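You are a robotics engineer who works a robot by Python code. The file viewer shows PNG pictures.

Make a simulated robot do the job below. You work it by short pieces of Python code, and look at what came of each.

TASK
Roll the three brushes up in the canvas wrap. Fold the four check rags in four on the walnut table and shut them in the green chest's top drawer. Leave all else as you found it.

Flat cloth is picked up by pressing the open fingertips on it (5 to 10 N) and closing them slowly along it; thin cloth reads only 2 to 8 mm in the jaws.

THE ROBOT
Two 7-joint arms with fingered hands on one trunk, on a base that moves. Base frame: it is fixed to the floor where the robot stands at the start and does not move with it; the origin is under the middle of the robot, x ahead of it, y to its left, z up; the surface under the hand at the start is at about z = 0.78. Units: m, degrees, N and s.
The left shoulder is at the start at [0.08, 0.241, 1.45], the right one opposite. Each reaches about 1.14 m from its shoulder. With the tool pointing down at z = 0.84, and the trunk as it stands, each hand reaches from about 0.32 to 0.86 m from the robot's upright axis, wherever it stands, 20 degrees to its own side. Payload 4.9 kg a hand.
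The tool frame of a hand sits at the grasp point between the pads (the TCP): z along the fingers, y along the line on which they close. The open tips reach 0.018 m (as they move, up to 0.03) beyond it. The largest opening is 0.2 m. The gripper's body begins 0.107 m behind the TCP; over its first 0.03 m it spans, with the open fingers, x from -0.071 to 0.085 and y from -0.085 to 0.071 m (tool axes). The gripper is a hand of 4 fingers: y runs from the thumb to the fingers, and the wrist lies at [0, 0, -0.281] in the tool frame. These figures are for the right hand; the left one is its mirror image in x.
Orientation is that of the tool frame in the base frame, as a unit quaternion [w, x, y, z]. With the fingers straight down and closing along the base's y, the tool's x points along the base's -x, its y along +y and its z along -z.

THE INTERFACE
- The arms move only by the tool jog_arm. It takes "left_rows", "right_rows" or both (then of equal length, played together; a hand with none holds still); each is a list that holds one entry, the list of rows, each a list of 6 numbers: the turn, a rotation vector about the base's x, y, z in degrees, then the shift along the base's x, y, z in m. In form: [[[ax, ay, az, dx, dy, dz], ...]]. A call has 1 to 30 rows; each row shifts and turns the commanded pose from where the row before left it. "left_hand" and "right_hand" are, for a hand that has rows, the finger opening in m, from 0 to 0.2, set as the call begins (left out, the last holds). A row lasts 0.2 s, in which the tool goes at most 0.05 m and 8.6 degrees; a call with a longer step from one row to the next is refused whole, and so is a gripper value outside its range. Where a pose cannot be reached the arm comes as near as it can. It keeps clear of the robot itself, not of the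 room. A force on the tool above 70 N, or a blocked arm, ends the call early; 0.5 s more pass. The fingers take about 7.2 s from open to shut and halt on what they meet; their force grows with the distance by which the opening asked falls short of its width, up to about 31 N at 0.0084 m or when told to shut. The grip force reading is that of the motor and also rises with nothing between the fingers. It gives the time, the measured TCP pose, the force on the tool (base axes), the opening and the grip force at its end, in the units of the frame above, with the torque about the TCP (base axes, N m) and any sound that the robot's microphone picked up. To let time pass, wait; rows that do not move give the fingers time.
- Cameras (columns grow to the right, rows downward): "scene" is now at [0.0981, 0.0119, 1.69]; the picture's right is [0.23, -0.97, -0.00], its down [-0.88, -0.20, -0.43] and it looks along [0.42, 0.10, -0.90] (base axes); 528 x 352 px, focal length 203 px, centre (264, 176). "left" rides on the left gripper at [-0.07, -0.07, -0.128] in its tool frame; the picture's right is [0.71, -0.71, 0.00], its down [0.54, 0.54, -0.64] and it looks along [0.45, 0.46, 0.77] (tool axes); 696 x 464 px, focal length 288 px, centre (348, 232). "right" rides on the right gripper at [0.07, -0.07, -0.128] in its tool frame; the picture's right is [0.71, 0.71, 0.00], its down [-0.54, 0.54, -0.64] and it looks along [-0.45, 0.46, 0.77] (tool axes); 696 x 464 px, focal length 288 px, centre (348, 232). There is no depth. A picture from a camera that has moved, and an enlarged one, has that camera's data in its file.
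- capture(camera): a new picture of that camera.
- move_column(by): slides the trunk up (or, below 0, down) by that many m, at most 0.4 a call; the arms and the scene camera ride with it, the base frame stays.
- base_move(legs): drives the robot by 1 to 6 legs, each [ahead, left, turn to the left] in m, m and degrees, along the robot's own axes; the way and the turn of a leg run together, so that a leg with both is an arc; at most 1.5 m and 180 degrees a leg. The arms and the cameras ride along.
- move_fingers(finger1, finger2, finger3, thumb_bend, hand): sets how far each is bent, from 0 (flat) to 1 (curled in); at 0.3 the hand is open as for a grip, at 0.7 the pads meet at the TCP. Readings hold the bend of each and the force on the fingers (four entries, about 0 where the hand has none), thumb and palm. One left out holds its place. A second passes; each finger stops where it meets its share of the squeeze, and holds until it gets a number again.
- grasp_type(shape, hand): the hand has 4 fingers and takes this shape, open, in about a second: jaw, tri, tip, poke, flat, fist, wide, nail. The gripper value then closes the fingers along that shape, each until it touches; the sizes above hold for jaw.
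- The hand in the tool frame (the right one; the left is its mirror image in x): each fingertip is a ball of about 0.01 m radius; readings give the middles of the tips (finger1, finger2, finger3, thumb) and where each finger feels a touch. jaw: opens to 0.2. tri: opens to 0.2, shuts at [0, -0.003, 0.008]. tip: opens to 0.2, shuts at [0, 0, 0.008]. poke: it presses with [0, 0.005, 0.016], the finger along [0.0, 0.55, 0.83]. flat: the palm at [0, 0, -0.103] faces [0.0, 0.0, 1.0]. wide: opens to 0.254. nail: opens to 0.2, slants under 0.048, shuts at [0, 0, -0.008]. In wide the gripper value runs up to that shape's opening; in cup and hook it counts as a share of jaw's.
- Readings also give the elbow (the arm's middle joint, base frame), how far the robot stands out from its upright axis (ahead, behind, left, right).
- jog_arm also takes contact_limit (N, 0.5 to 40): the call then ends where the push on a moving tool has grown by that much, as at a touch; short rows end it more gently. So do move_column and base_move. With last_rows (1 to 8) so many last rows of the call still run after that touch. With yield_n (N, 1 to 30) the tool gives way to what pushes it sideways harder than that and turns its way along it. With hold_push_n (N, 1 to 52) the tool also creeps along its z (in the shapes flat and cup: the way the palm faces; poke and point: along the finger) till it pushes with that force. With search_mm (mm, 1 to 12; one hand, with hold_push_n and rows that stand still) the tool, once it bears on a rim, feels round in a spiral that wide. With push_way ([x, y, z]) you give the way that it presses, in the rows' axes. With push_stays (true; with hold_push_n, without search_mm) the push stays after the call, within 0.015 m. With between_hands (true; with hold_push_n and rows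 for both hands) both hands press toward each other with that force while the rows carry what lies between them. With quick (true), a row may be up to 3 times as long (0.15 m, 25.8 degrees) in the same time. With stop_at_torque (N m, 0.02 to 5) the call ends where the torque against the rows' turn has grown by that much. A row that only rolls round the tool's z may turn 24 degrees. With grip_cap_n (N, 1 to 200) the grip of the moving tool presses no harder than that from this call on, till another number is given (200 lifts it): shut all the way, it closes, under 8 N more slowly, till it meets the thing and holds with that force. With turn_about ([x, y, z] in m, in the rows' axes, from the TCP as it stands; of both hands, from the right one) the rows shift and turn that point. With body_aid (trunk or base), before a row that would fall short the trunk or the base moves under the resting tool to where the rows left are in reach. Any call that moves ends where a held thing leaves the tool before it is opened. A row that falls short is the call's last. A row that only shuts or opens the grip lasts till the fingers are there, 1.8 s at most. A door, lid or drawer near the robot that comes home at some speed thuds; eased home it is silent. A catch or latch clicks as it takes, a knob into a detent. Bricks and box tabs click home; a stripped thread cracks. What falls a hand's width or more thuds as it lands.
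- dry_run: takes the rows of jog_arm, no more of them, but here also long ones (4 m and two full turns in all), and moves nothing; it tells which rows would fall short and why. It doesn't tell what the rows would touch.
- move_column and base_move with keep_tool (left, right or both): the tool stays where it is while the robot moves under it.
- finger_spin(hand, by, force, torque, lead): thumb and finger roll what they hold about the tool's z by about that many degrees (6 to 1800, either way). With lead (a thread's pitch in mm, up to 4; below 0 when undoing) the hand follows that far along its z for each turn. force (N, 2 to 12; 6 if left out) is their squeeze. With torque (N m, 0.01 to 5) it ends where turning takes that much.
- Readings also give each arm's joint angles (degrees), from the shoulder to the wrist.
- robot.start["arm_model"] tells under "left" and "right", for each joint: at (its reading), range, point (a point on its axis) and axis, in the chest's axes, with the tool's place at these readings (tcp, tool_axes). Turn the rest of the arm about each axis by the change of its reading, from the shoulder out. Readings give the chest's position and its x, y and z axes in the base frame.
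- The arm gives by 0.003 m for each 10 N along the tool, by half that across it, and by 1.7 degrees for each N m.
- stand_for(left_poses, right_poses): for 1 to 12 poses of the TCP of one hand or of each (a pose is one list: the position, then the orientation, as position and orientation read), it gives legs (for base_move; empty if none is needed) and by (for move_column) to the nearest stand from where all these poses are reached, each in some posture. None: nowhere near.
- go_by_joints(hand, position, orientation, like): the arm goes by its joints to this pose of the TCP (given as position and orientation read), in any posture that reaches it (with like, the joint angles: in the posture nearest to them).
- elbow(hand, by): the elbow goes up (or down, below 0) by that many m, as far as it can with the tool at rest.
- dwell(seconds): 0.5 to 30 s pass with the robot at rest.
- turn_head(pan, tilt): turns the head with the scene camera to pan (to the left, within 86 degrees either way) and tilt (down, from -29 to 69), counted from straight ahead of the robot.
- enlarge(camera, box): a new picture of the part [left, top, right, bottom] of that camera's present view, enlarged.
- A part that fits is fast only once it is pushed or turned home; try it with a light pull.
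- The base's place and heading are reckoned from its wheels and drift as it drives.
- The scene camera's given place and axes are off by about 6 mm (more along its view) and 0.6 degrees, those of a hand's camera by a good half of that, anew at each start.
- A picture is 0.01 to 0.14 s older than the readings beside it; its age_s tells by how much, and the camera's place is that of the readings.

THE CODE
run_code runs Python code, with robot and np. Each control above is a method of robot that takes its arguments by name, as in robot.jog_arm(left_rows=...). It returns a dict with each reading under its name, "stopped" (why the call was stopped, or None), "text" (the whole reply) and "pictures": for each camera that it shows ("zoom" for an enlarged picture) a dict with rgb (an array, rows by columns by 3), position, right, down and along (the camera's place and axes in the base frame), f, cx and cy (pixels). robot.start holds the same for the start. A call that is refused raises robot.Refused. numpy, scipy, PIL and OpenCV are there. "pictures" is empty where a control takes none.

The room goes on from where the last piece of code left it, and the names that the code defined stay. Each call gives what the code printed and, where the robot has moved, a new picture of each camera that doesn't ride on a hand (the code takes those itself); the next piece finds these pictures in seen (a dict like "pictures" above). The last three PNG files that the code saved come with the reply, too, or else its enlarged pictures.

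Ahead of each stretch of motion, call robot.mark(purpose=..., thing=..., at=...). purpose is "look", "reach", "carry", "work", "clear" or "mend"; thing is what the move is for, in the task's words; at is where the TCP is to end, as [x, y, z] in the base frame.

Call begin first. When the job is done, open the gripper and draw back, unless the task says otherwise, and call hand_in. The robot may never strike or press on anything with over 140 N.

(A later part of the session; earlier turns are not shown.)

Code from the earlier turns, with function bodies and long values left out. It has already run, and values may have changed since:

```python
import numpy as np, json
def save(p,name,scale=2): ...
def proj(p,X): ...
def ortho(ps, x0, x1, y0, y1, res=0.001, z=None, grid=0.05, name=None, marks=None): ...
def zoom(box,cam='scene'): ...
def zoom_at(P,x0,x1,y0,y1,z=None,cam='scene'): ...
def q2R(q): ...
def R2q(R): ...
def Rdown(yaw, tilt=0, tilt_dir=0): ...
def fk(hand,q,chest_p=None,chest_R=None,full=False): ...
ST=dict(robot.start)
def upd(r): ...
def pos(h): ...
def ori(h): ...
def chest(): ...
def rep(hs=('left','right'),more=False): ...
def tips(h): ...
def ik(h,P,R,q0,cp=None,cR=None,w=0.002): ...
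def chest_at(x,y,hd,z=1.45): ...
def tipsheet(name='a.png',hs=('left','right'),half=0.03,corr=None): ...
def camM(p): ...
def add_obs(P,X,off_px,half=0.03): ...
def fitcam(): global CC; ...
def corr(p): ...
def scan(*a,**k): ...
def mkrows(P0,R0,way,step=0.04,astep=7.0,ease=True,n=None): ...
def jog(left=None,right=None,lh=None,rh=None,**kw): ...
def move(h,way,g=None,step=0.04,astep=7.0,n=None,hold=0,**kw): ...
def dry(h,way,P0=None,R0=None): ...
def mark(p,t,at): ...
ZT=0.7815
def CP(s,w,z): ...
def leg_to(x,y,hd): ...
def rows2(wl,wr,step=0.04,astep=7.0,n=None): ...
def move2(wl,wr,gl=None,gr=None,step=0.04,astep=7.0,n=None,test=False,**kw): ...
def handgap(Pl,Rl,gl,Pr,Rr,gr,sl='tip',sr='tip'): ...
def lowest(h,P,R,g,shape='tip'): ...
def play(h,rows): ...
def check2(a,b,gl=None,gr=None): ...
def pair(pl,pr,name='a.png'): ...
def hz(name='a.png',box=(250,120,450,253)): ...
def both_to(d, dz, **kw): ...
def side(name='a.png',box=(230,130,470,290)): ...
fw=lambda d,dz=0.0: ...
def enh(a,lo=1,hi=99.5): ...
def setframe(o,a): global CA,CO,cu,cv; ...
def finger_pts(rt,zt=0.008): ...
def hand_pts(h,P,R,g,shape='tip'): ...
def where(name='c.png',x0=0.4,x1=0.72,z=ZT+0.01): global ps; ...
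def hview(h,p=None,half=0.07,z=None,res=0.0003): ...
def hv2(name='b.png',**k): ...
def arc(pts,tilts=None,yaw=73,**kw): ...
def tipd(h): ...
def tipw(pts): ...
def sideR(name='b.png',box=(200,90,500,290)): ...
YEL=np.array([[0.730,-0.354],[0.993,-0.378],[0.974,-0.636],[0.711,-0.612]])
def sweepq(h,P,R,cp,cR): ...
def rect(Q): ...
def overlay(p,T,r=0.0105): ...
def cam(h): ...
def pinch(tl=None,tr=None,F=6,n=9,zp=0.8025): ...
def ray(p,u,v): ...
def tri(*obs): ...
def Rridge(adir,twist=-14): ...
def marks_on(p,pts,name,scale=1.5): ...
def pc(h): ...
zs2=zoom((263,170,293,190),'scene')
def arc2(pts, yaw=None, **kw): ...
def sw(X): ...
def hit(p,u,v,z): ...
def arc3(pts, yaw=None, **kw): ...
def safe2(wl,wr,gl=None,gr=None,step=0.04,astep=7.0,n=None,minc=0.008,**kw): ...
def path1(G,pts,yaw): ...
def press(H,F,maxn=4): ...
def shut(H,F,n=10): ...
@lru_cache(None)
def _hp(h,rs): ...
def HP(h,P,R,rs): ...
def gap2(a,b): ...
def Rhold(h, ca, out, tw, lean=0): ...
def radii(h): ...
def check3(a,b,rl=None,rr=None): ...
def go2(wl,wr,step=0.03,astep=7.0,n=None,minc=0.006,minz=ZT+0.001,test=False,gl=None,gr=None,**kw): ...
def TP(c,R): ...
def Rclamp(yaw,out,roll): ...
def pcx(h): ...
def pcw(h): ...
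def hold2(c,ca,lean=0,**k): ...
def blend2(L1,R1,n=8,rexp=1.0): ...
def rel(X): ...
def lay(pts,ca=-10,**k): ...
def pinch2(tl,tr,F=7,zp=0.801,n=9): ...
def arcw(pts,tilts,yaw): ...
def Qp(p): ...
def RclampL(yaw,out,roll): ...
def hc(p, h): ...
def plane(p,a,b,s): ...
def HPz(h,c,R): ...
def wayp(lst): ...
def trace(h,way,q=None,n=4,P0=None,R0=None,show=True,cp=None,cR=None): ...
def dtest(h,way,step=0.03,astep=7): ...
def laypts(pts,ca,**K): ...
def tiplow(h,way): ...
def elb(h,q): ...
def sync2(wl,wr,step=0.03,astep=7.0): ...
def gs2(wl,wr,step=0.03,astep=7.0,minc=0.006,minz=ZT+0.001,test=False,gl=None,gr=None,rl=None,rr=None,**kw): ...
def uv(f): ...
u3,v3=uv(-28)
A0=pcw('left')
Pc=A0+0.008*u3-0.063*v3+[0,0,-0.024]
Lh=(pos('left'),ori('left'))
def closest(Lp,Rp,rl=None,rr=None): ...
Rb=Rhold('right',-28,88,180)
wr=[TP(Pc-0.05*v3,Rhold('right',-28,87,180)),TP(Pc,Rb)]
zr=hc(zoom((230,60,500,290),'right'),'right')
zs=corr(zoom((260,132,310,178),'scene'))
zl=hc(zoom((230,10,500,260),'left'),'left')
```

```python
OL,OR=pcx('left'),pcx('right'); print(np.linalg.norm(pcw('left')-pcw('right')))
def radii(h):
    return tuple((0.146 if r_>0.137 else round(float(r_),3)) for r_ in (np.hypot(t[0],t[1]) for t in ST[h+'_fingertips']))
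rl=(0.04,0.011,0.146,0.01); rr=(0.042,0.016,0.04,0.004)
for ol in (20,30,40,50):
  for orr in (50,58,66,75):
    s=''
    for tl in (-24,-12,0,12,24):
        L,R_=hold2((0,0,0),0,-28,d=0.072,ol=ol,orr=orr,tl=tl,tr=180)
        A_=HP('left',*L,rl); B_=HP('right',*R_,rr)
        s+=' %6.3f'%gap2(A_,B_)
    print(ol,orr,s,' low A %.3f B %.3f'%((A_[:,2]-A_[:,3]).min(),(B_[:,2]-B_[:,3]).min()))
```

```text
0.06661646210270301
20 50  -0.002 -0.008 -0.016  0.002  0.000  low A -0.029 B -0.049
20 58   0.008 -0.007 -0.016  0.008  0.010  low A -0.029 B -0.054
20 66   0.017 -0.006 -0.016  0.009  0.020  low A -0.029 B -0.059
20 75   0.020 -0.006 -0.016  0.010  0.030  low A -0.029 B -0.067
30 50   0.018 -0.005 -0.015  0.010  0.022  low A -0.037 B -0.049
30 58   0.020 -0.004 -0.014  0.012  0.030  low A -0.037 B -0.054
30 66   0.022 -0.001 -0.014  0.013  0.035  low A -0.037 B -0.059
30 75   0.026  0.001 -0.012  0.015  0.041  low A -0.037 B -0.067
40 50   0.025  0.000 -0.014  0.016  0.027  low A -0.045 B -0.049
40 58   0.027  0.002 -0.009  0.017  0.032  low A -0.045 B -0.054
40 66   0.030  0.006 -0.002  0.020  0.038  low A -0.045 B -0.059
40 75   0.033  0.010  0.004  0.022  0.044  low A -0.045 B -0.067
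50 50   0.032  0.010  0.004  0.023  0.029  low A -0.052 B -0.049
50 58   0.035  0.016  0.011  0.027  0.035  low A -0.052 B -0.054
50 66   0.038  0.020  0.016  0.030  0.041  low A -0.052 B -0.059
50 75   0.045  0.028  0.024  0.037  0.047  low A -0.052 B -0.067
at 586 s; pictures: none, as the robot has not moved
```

```python
setframe((0.763,-0.875),-25)
K=dict(d=0.073,ol=33,orr=56,tl=16,tr=180)
L1,R1=hold2(CP(-0.01,0,0.935),-25,0,**K)
wl,wr=blend2(L1,R1,6,rexp=1.5)
mark('work','green check rag',L1[0])
r=gs2(wl,wr,step=0.022,astep=5)
rep(); print(tipd('left'),tipd('right'),ST['right_elbow'])
zr=hc(zoom((200,40,500,320),'right'),'right'); zs=corr(zoom((270,125,330,180),'scene')); zl=hc(zoom((200,10,500,280),'left'),'left')
pair(zl,zr,'a.png'); save(zs,'b.png',2)
```

```text
t 589.0 stopped None base [0.0822, -0.5483, -7.9] chest z 1.4485
  left [0.7711, -0.8347, 0.9408] z [-0.23 -0.49 -0.84] y [-0.97  0.19  0.15] F [-0.9, -2.2, -1.3] gap 0.0533 grip 0.0 ff [0.0, 0.1, 0.1, 0.0, 0.0, 0.0] q [7.9, 72.4, -99.5, 59.7, 110.1, -55.6, -140.1]
  right [0.7291, -0.9046, 0.9384] z [ 0.35  0.75 -0.56] y [ 0.9  -0.43 -0.01] F [2.0, -0.9, -2.8] gap 0.0353 grip 0.1 ff [0.1, 0.0, 0.0, 0.0, 0.1, 0.1] q [72.7, 55.4, -98.3, 85.5, 110.7, -55.4, 13.1]
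0.0212 0.0201 [0.2219, -1.152, 1.189]
at 589 s; pictures: scene, a.png, b.png
```

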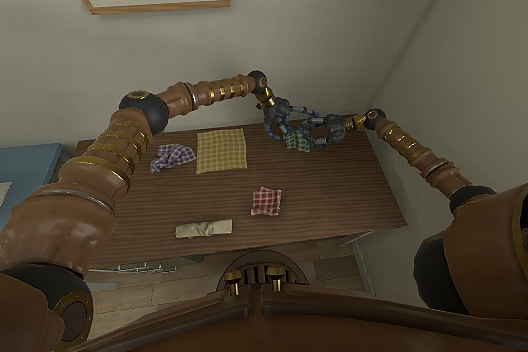

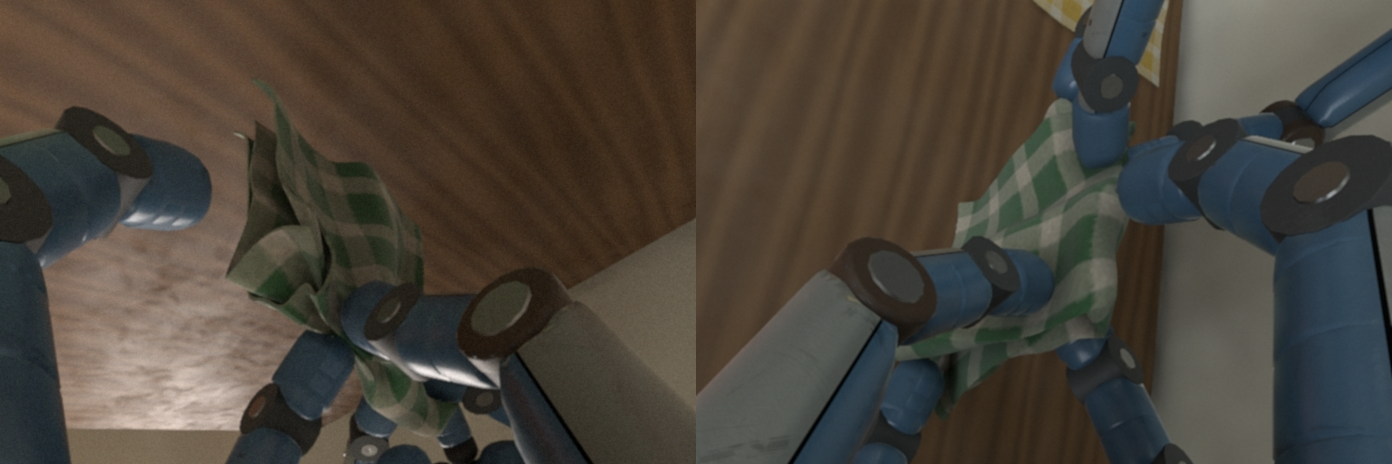

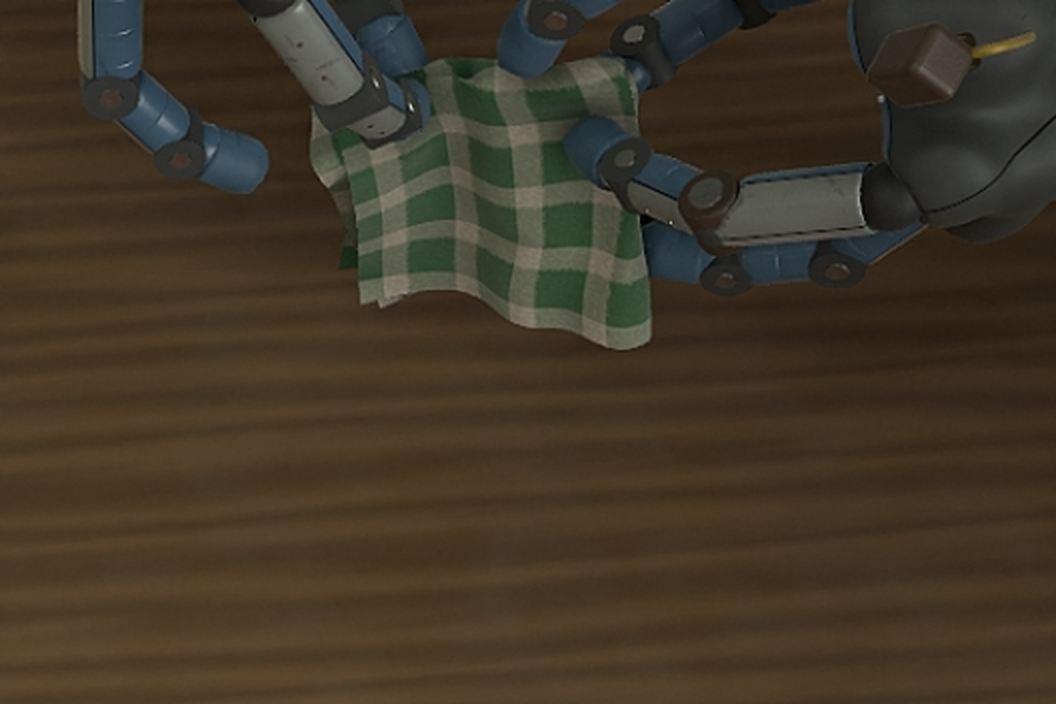

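```python
zr=hc(zoom((230,170,400,310),'right'),'right'); T=tips('right')
marks_on(zr,{'f3':T[2]},'a.png',1.5); marks_on(zs,{'f3':T[2],'B':pcw('right'),'A':pcw('left')},'b.png',2)
print(rel(T[2]),rel(pcw('right')),rel(pcw('left')))
```

```text
[-0.019 -0.073  0.878] [-0.012 -0.036  0.935] [-0.011  0.036  0.935]
at 590 s; pictures: a.png, b.png
```

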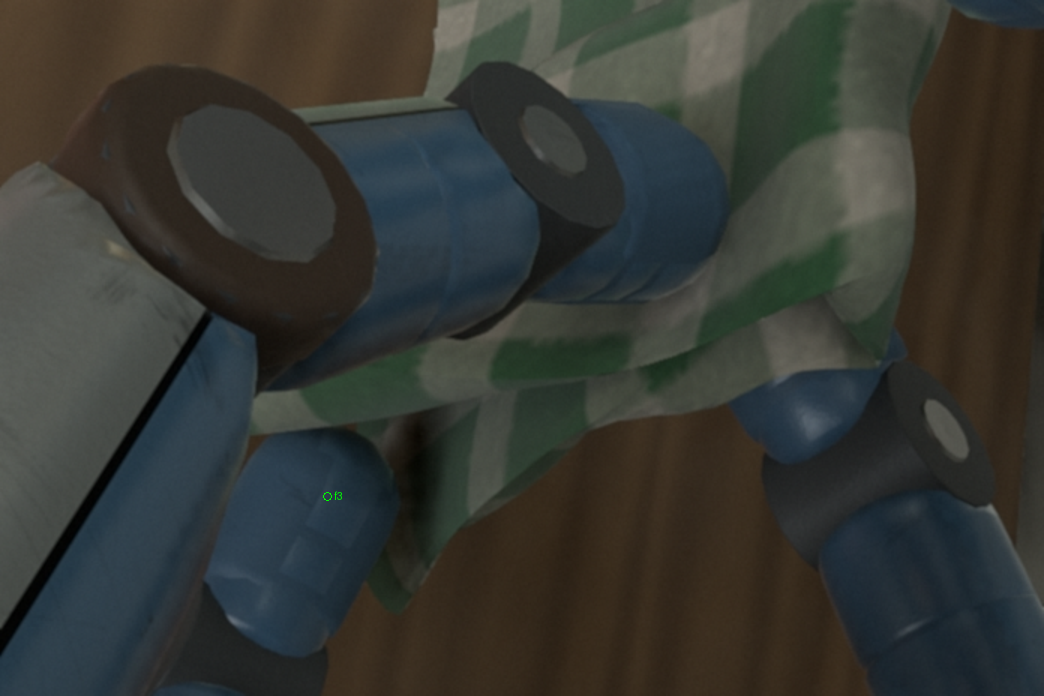

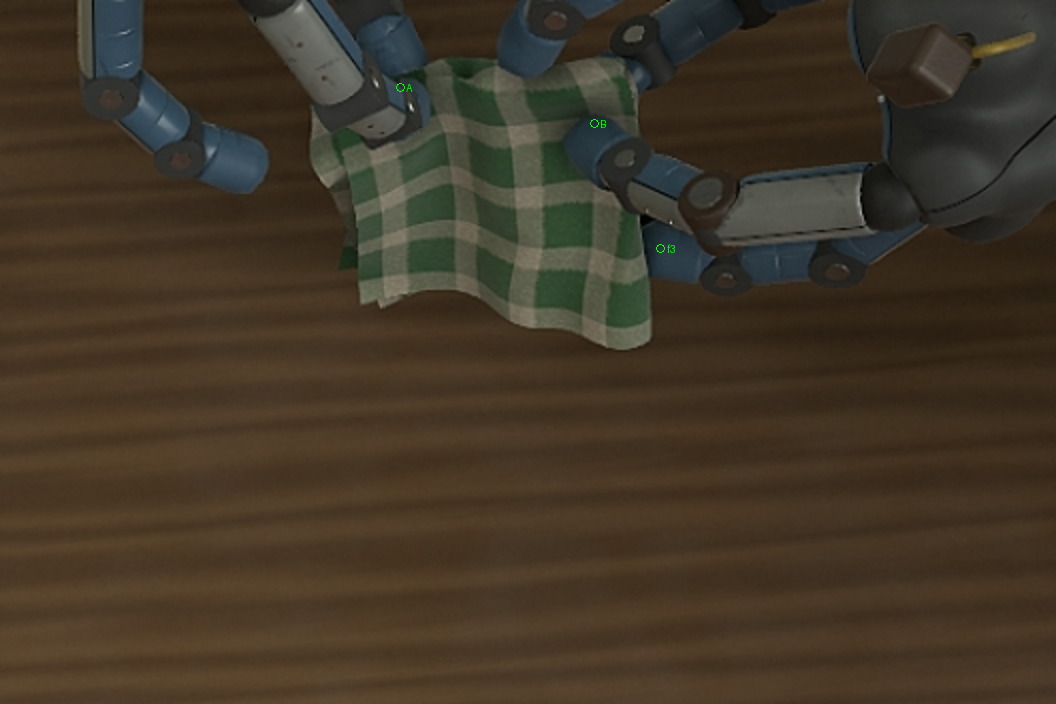

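```python
K=dict(d=0.074,ol=33,orr=50,tl=17,tr=180)
pts=[(0.005,0.915,-18),(-0.01,0.89,-28),(-0.04,0.868,-34),(-0.07,0.85,-40),(-0.10,0.836,-44)]
wl,wr=laypts(pts,-25,**K)
mark('work','green check rag',wl[-1][0])
print(elb('right',trace('right',wr,show=False)))
r=gs2(wl,wr,step=0.016,astep=5)
rep(); print(tipd('left'),tipd('right'),ST['right_elbow'])
pl,pr=cam('left'),cam('right'); pair(pl,pr,'a.png'); zs=corr(zoom((260,130,330,195),'scene')); save(zs,'b.png',2)
```

```text
[[ 0.06  -1.082  1.104]
 [ 0.443 -1.009  0.963]]
NOT MOVED 15 [0.02  0.02  0.02  0.021 0.021 0.021 0.021 0.021 0.021 0.021 0.021 0.021
 0.021 0.021 0.021] 0.7799 every row is in reach

t 589.0 stopped None base [0.0822, -0.5483, -7.9] chest z 1.4485
  left [0.7711, -0.8347, 0.9408] z [-0.23 -0.49 -0.84] y [-0.97  0.19  0.15] F [-0.9, -2.2, -1.3] gap 0.0533 grip 0.0 ff [0.0, 0.1, 0.1, 0.0, 0.0, 0.0] q [7.9, 72.4, -99.5, 59.7, 110.1, -55.6, -140.1]
  right [0.7291, -0.9046, 0.9384] z [ 0.35  0.75 -0.56] y [ 0.9  -0.43 -0.01] F [2.0, -0.9, -2.8] gap 0.0353 grip 0.1 ff [0.1, 0.0, 0.0, 0.0, 0.1, 0.1] q [72.7, 55.4, -98.3, 85.5, 110.7, -55.4, 13.1]
0.0212 0.0201 [0.2219, -1.152, 1.189]
at 590 s; pictures: scene, a.png, b.png
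```

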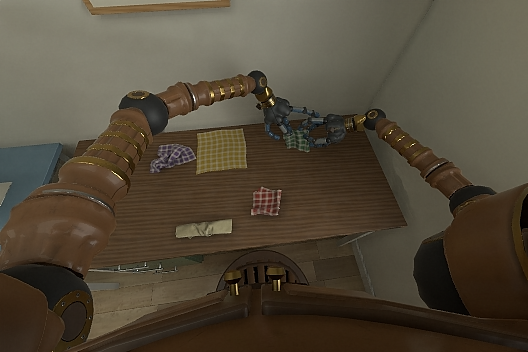

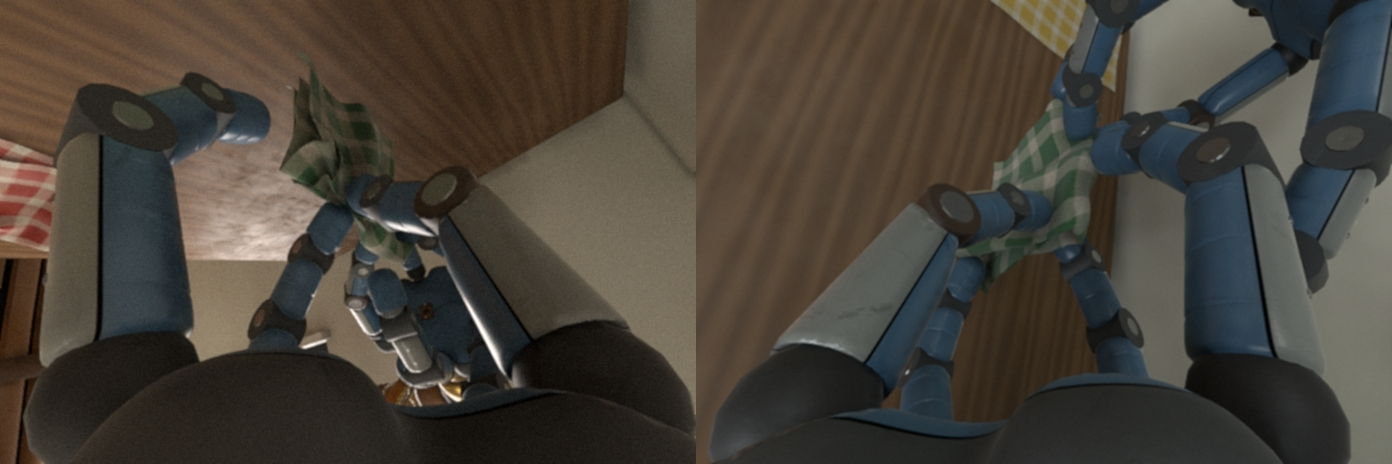

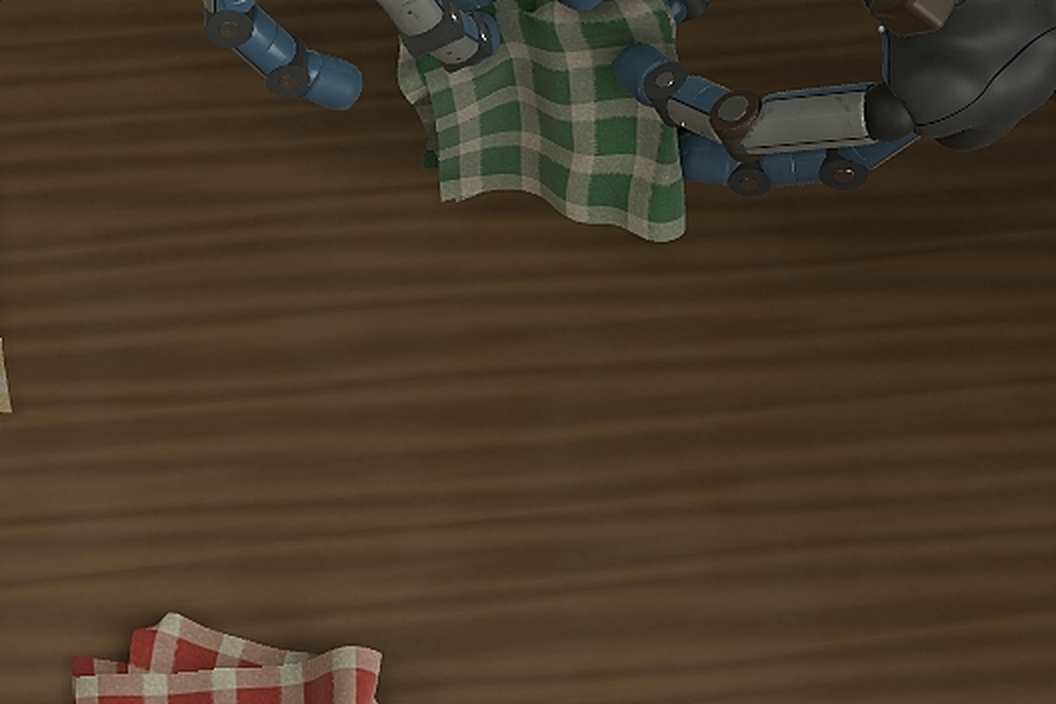

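```python
K=dict(d=0.075,ol=33,orr=44,tl=20,tr=180)
pts=[(0.005,0.915,-18),(-0.01,0.89,-28),(-0.04,0.868,-34),(-0.07,0.851,-39),(-0.10,0.838,-42)]
wl,wr=laypts(pts,-25,**K)
for h,w in (('left',wl),('right',wr)):
    A_=HP(h,*w[-1],radii(h)); print(h,(A_[:,2]-A_[:,3]).min().round(4),(A_[:,2]-A_[:,3]).argmin())
mark('work','green check rag',wl[-1][0])
r=gs2(wl,wr,step=0.016,astep=5)
rep(); print(tipd('left'),tipd('right'),ST['right_elbow'])
pl,pr=cam('left'),cam('right'); pair(pl,pr,'a.png'); zs=corr(zoom((260,130,330,195),'scene')); save(zs,'b.png',2)
```

```text
left 0.7861 12
right 0.7862 46
t 593.5 stopped None base [0.0822, -0.5483, -7.9] chest z 1.4493
  left [0.6871, -0.7936, 0.8428] z [ 0.27 -0.73 -0.62] y [-0.87  0.09 -0.49] F [-2.0, -2.9, -1.1] gap 0.0533 grip 0.0 ff [0.0, 0.0, 0.0, 0.0, 0.0, 0.1] q [34.4, 50.5, -111.7, 92.4, 28.7, -25.2, -104.8]
  right [0.6475, -0.8675, 0.8355] z [ 0.73  0.43 -0.53] y [ 0.67 -0.32  0.67] F [1.0, -0.6, 3.1] gap 0.0353 grip 0.0 ff [0.1, 0.0, 0.1, 0.0, 0.0, 0.1] q [97.3, 48.0, -128.2, 104.8, 59.0, -17.6, 12.9]
0.0212 0.0201 [0.071, -1.112, 1.131]
at 593 s; pictures: scene, a.png, b.png
```

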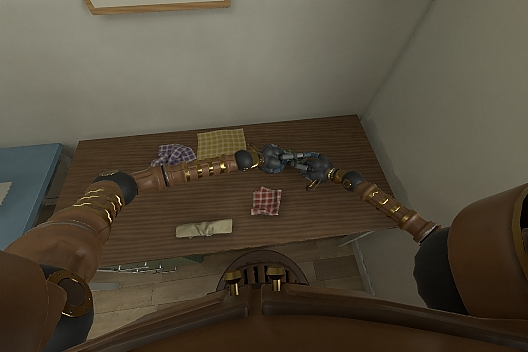

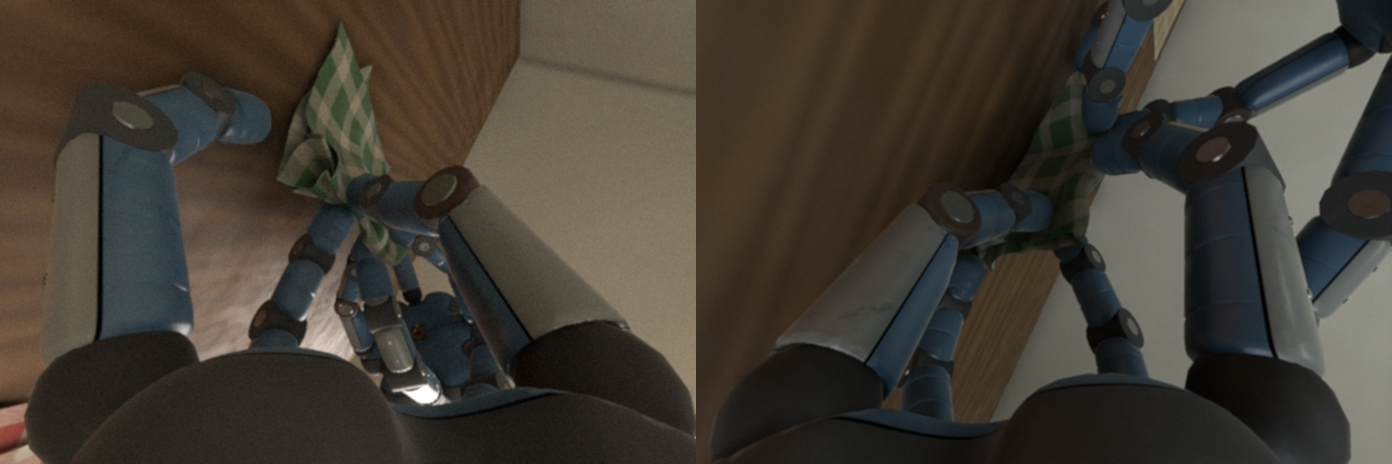

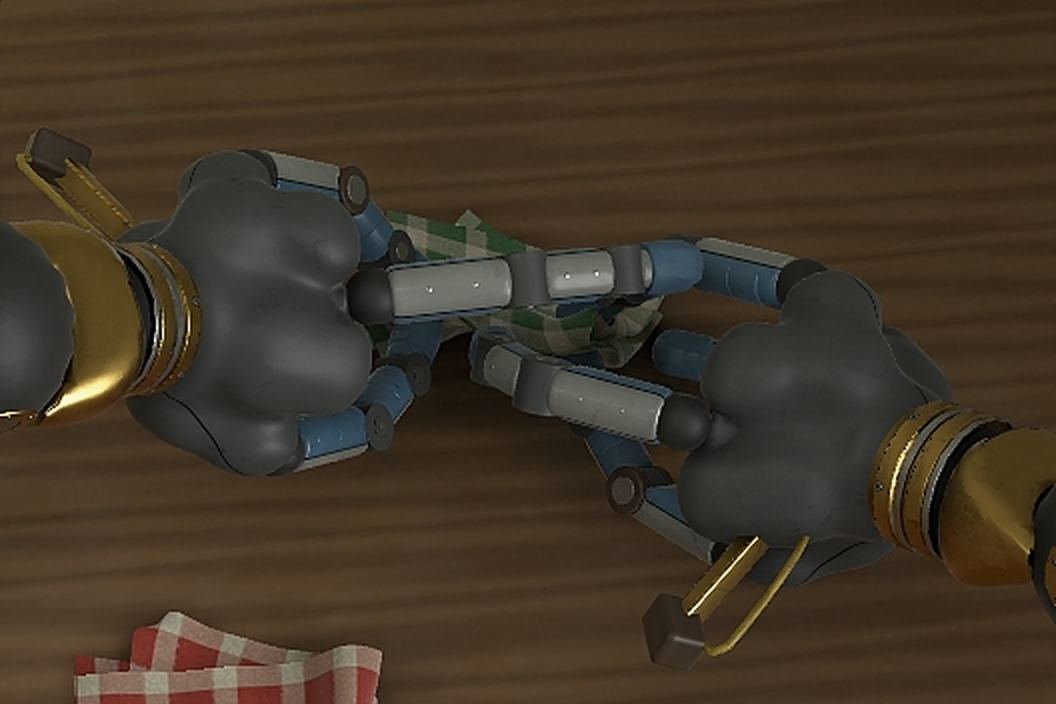

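```python
zl=hc(zoom((240,10,460,280),'left'),'left'); zr=hc(zoom((230,60,460,300),'right'),'right'); zs=corr(zoom((280,143,315,168),'scene'))
def bright(p,g=0.7):
    q=dict(p); q['rgb']=(255*(p['rgb']/255.0)**g).clip(0,255); return q
save(bright(zl),'a.png',1.6); save(bright(zr,0.6),'b.png',1.6); save(bright(zs),'c.png',2)
```

```text
at 593 s; pictures: a.png, b.png, c.png
```

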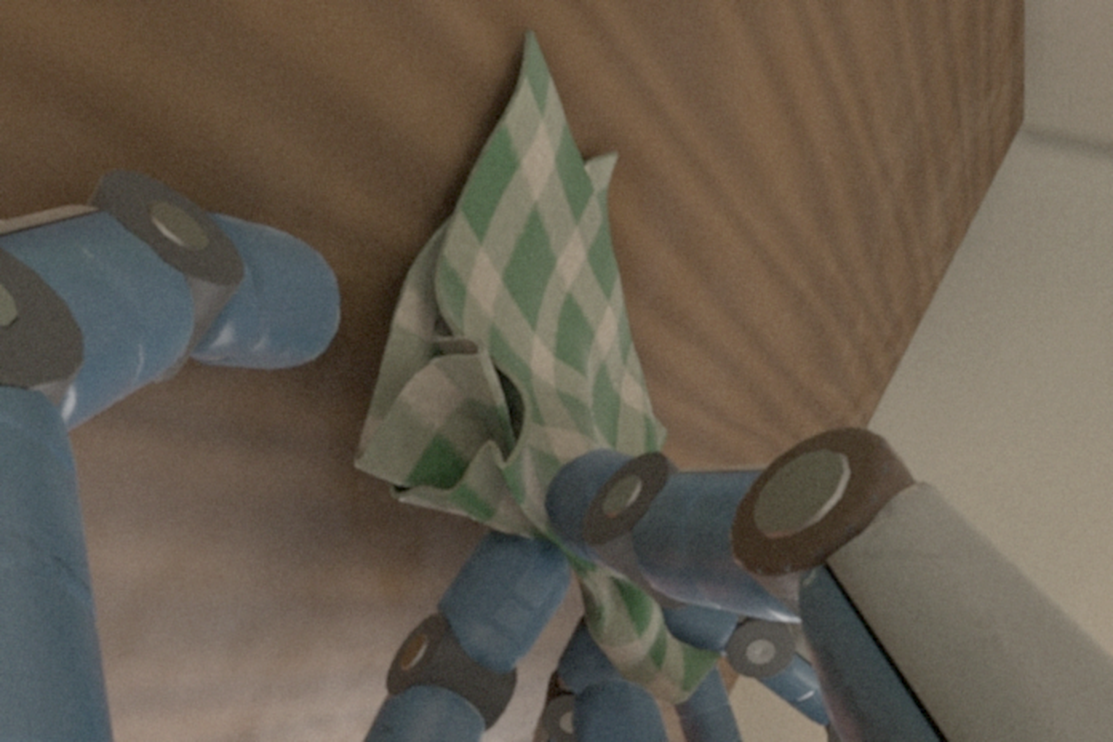

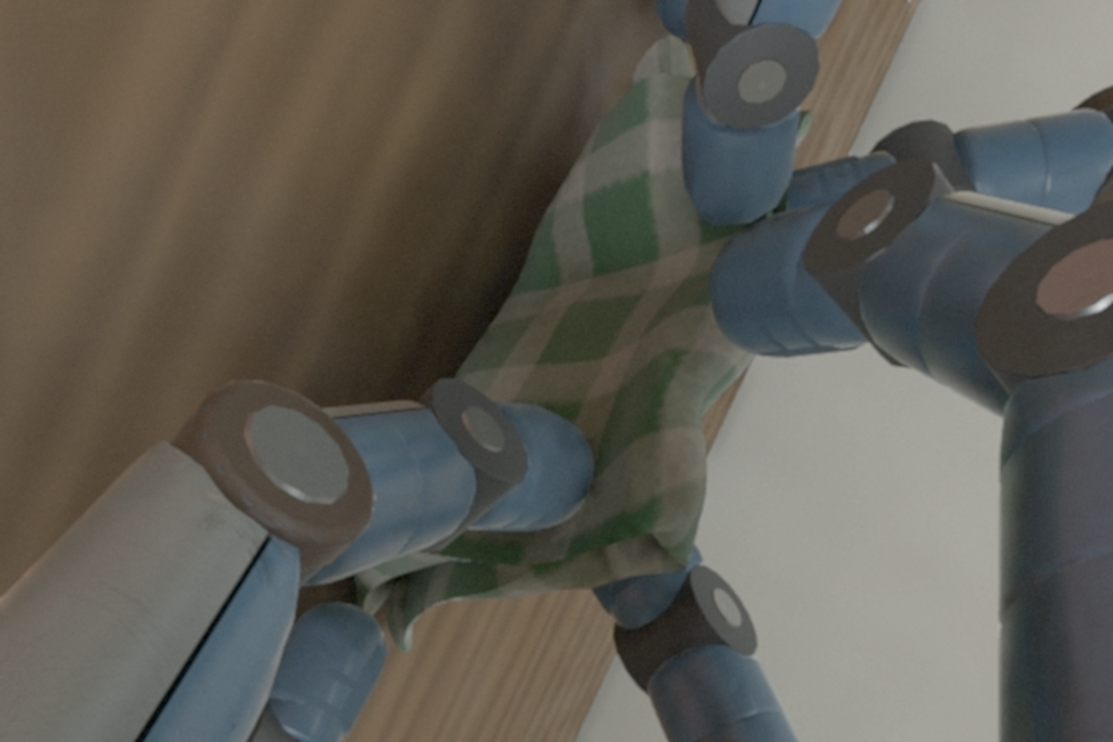

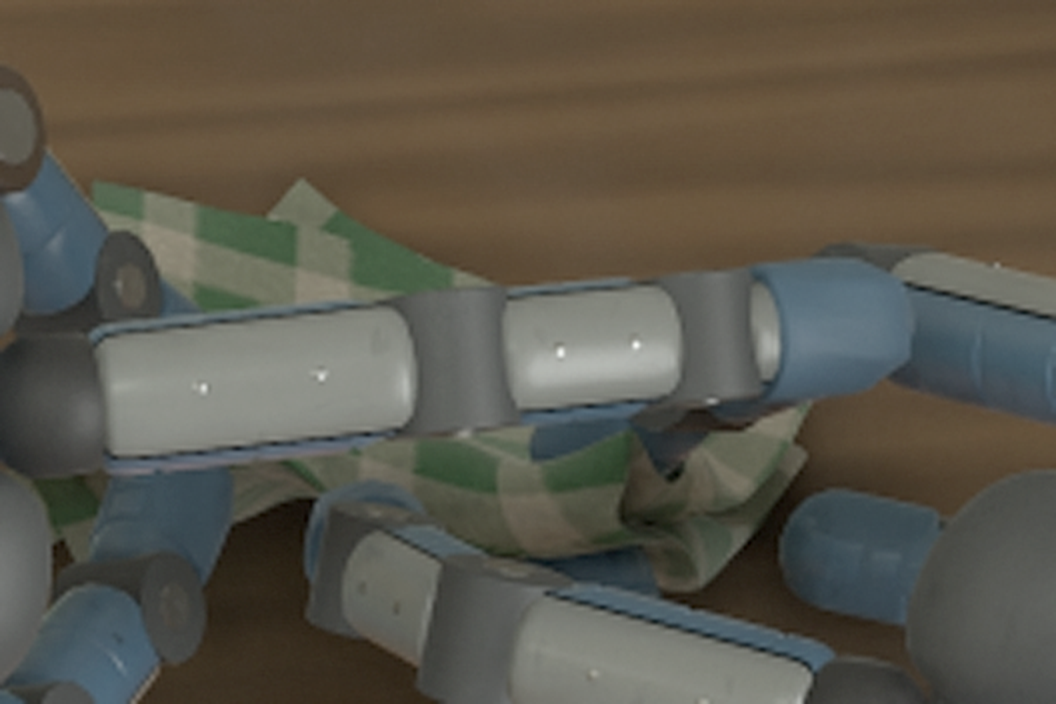

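```python
mark('clear','green check rag',CP(-0.14,0.08,0.9))
upd(robot.move_fingers(hand='left',finger2=0.62,thumb_bend=0.65)); upd(robot.move_fingers(hand='right',finger2=0.63,thumb_bend=0.64))
print(radii('left'),radii('right'))
wl=[];wr=[]
for s,z,ln,d in ((-0.118,0.839,-42,0.085),(-0.138,0.843,-40,0.115),(-0.142,0.865,-32,0.16),(-0.13,0.91,-20,0.20)):
    L,R_=hold2(CP(s,0,z),-25,ln,**{**K,'d':d}); wl.append(L); wr.append(R_)
r=gs2(wl,wr,step=0.016,astep=5)
rep(); print(ST['right_elbow'])
pl,pr=cam('left'),cam('right'); pair(pl,pr,'a.png'); zs=corr(zoom((260,130,330,195),'scene')); save(bright(zs,0.8),'b.png',2)
```

```text
(0.067, 0.029, 0.146, 0.022) (0.05, 0.026, 0.068, 0.024)
t 598.0 stopped None base [0.0822, -0.5483, -7.9] chest z 1.4494
  left [0.6876, -0.7264, 0.9158] z [ 0.03 -0.61 -0.79] y [-0.98  0.14 -0.15] F [-1.8, -2.2, -4.0] gap 0.0561 grip 0.1 ff [0.0, 0.1, 0.0, 0.0, 0.0, 0.1] q [31.7, 74.6, -116.8, 99.2, 73.3, -29.3, -111.1]
  right [0.5936, -0.9117, 0.9114] z [ 0.52  0.52 -0.68] y [ 0.85 -0.4   0.34] F [1.3, -1.1, -3.0] gap 0.0409 grip 0.1 ff [0.1, 0.0, 0.0, 0.0, 0.1, 0.1] q [92.0, 67.1, -123.7, 114.0, 82.0, -29.0, 24.4]
[0.087, -1.203, 1.254]
at 598 s; pictures: scene, a.png, b.png
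```

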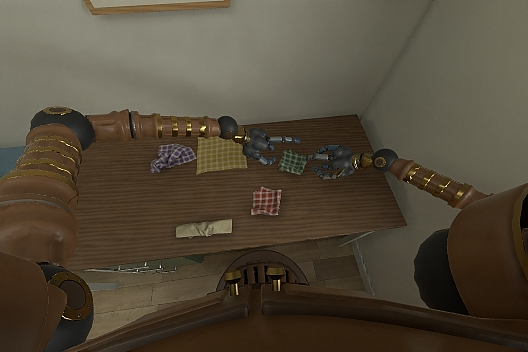

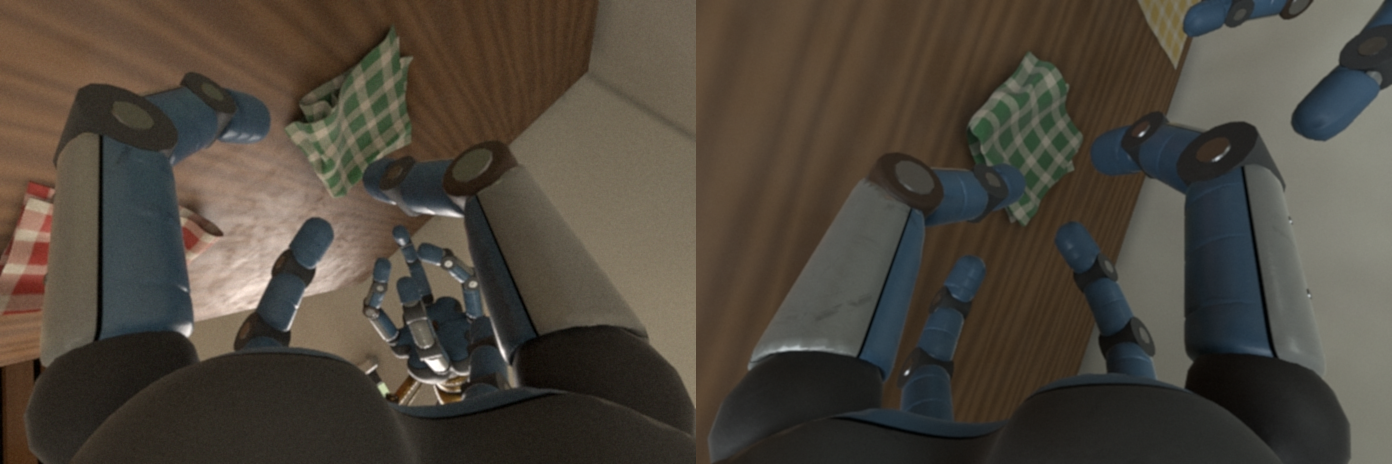

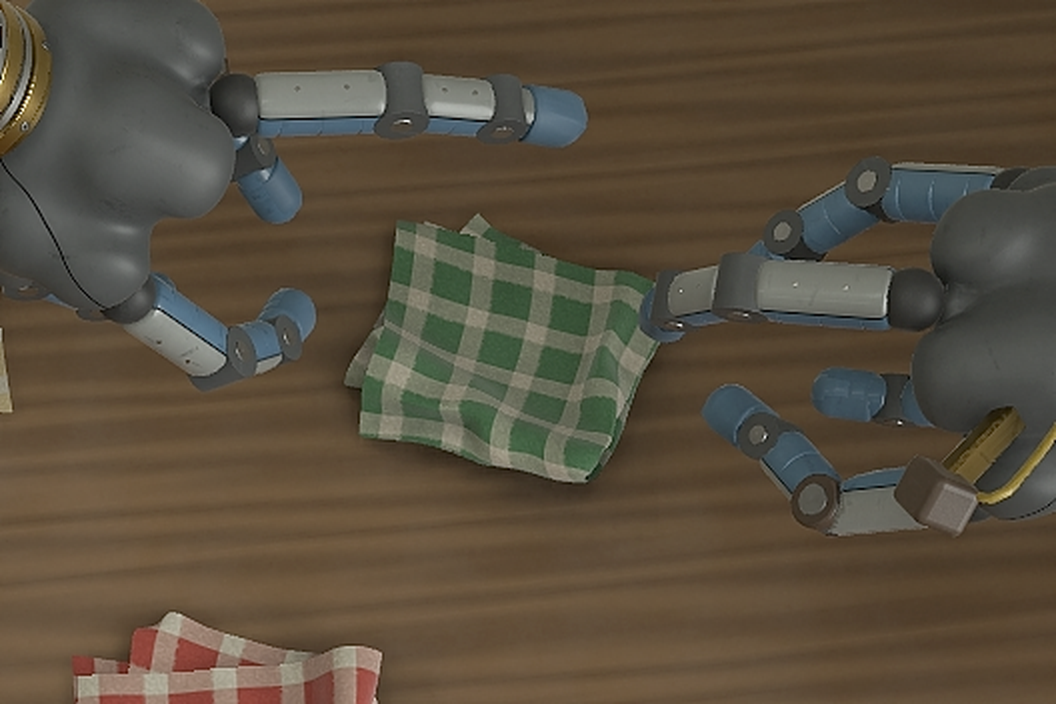

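```python
zl=hc(zoom((270,15,440,210),'left'),'left'); zr=hc(zoom((250,40,420,235),'right'),'right'); pair(bright(zl),bright(zr),'a.png')
zs=corr(zoom((240,130,330,225),'scene'))
ortho([bright(zs,0.8)],0.38,0.85,-1.0,-0.52,res=0.0005,z=ZT+0.01,name='b.png');
zs2=corr(zoom((140,115,260,190),'scene')); ortho([bright(zs2,0.8)],0.62,1.08,-0.72,0.0,res=0.0006,z=ZT+0.002,name='c.png',marks=YEL);
```

```text
Traceback (most recent call last):
  File "code229", line 4, in <module>
    zs2=corr(zoom((140,115,260,190),'scene')); ortho([bright(zs2,0.8)],0.62,1.08,-0.72,0.0,res=0.0006,z=ZT+0.002,name='c.png',marks=YEL);
                                               ~~~~~^^^^^^^^^^^^^^^^^^^^^^^^^^^^^^^^^^^^^^^^^^^^^^^^^^^^^^^^^^^^^^^^^^^^^^^^^^^^^^^^^^^^
  File "code4", line 27, in ortho
    for m_ in (marks or []):
               ^^^^^^^^^^^
ValueError: The truth value of an array with more than one element is ambiguous. Use a.any() or a.all()
at 598 s; pictures: a.png, b.png
```

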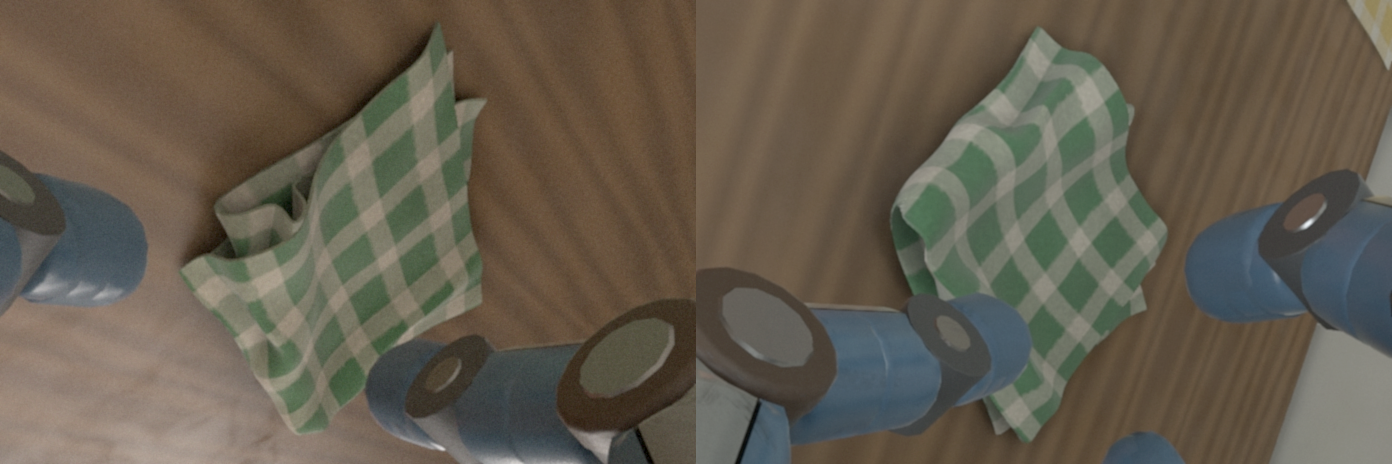

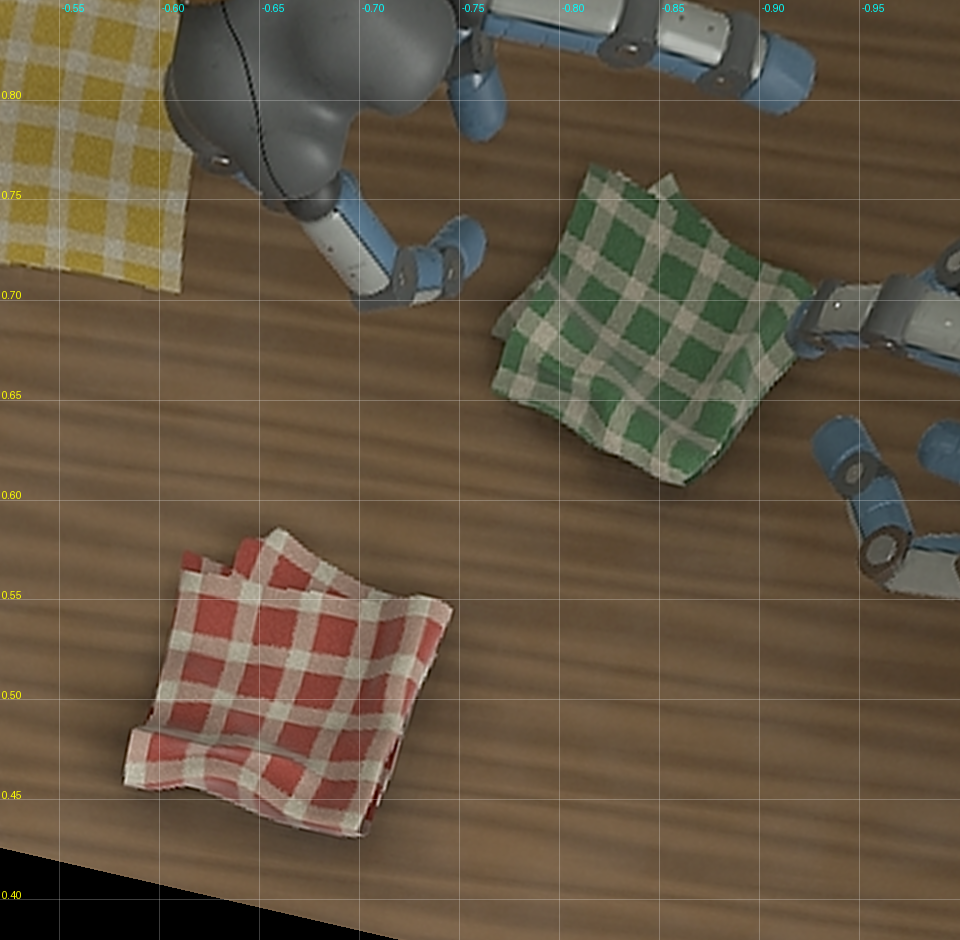

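```python
GRN=np.array([[0.655,-0.767],[0.607,-0.862],[0.705,-0.93],[0.767,-0.815]])
zs2=corr(zoom((140,115,260,190),'scene')); ortho([bright(zs2,0.8)],0.62,1.08,-0.72,0.0,res=0.0006,z=ZT+0.002,name='a.png',marks=list(YEL));
zp=corr(zoom((146,138,200,176),'scene')); save(bright(zp,0.8),'b.png',2)
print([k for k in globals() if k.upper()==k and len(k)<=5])
```

```text
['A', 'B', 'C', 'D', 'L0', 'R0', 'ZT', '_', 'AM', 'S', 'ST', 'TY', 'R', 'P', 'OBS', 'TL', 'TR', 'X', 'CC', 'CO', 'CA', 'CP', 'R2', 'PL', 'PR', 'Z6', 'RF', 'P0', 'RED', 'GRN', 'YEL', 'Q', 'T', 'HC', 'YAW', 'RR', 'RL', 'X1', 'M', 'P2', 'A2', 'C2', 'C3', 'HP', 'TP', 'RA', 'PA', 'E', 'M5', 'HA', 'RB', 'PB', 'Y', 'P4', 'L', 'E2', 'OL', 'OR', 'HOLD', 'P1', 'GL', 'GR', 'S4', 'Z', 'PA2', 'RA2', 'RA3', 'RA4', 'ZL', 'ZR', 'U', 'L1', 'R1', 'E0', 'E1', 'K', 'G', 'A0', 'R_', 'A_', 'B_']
at 598 s; pictures: a.png, b.png
```

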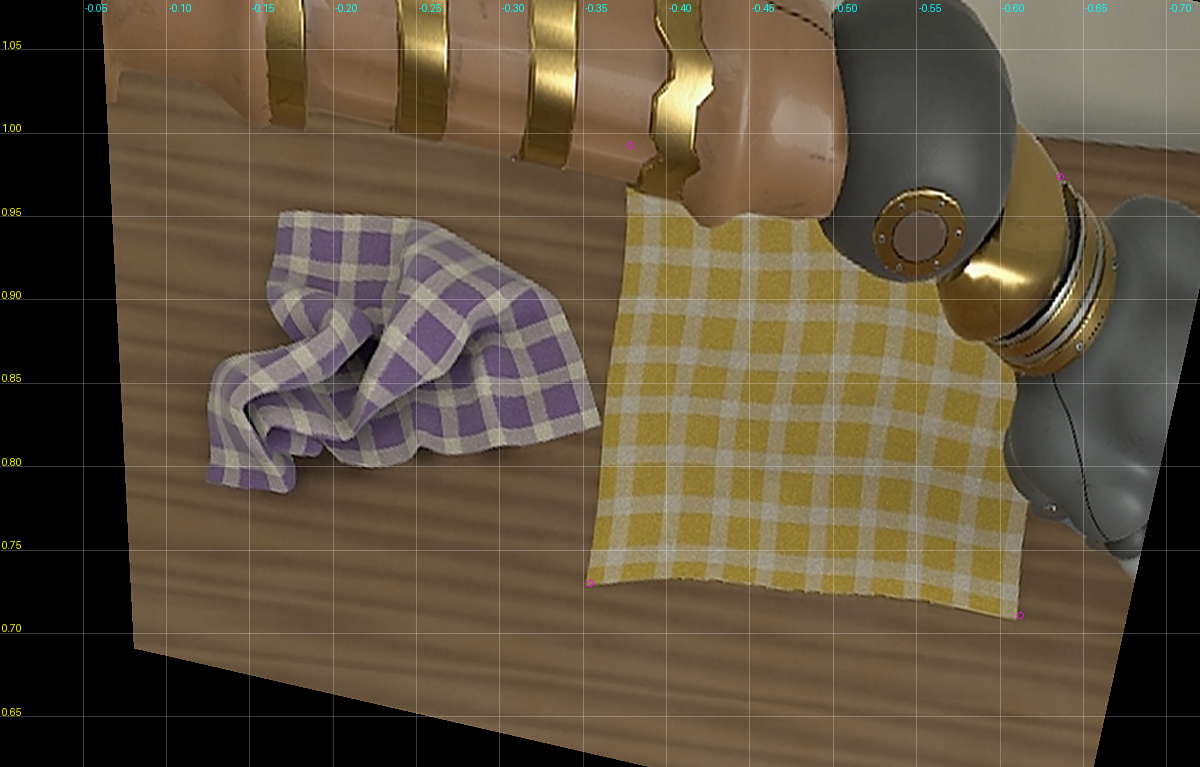

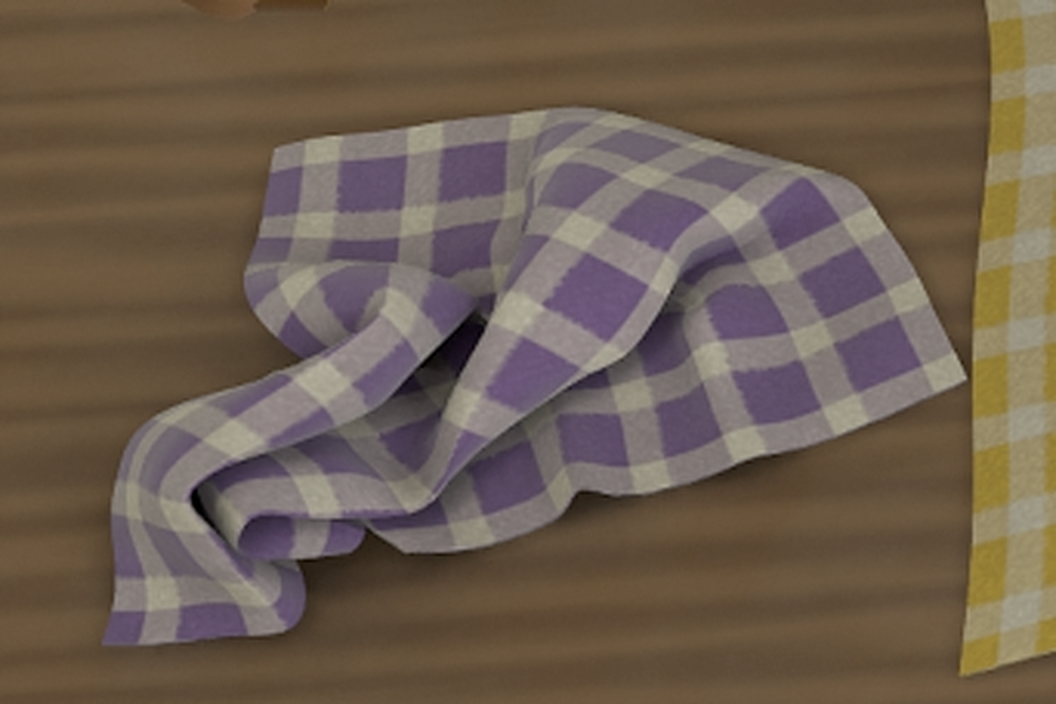

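```python
C=np.array([0.92,-0.198])
w=[(np.array([0.76,-0.52,0.96]),Rhold('left',-8,14,14,-8)),(np.array([0.88,-0.26,0.92]),Rdown(100)),(np.array([*C,0.875]),Rdown(102))]
print(dtest('left',w+[(np.array([*C,0.80]),Rdown(102))])); trace('left',w+[(np.array([*C,0.80]),Rdown(102))])
Rh=(pos('right'),ori('right'))
mark('reach','purple check rag',[*C,0.8])
r=gs2(w,[Rh]*3,step=0.04,gl=0.036)
rep('left',True)
pl=cam('left'); save(pl,'a.png',1.5)
ortho([pl],0.76,1.02,-0.40,-0.08,res=0.0003,z=ZT+0.002,grid=0.02,name='b.png',marks=[C]);
```

```text
(25, 'every row is in reach')
left [ 0.76 -0.52  0.96] [  40.5   89.4 -118.4  103.3   80.7  -46.6 -101.3] 0.0 0.0
left [ 0.88 -0.26  0.92] [  45.    86.9 -120.5   74.    95.9  -59.8 -133.9] 0.0 0.0
left [ 0.92  -0.198  0.875] [  42.7   80.4 -119.4   56.3   98.6  -60.3 -146.3] 0.0 0.0
left [ 0.92  -0.198  0.8  ] [  38.1   72.8 -119.3   44.1   98.8  -57.4 -152.1] 0.0 0.0
t 602.5 stopped None base [0.0822, -0.5483, -7.9] chest z 1.4481
  left [0.9196, -0.1968, 0.875] z [-0.  0. -1.] y [-0.98 -0.21 -0.  ] F [-1.6, -1.6, -1.6] gap 0.0353 grip 0.1 ff [0.0, 0.1, 0.0, 0.1, 0.0, 0.0] q [43.2, 81.6, -120.8, 58.1, 99.4, -59.4, -145.1]
    tips [[-0.1458, 0.0003, -0.0134], [0.0004, 0.0282, 0.0078], [0.1449, -0.0003, -0.0115], [0.0, -0.0279, 0.0076]] bend [0.0, 0.63, 0.0, 0.63] T [0.28, -0.47, 0.17] elbow [0.567, -0.097, 1.362]
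at 603 s; pictures: scene, a.png, b.png
```

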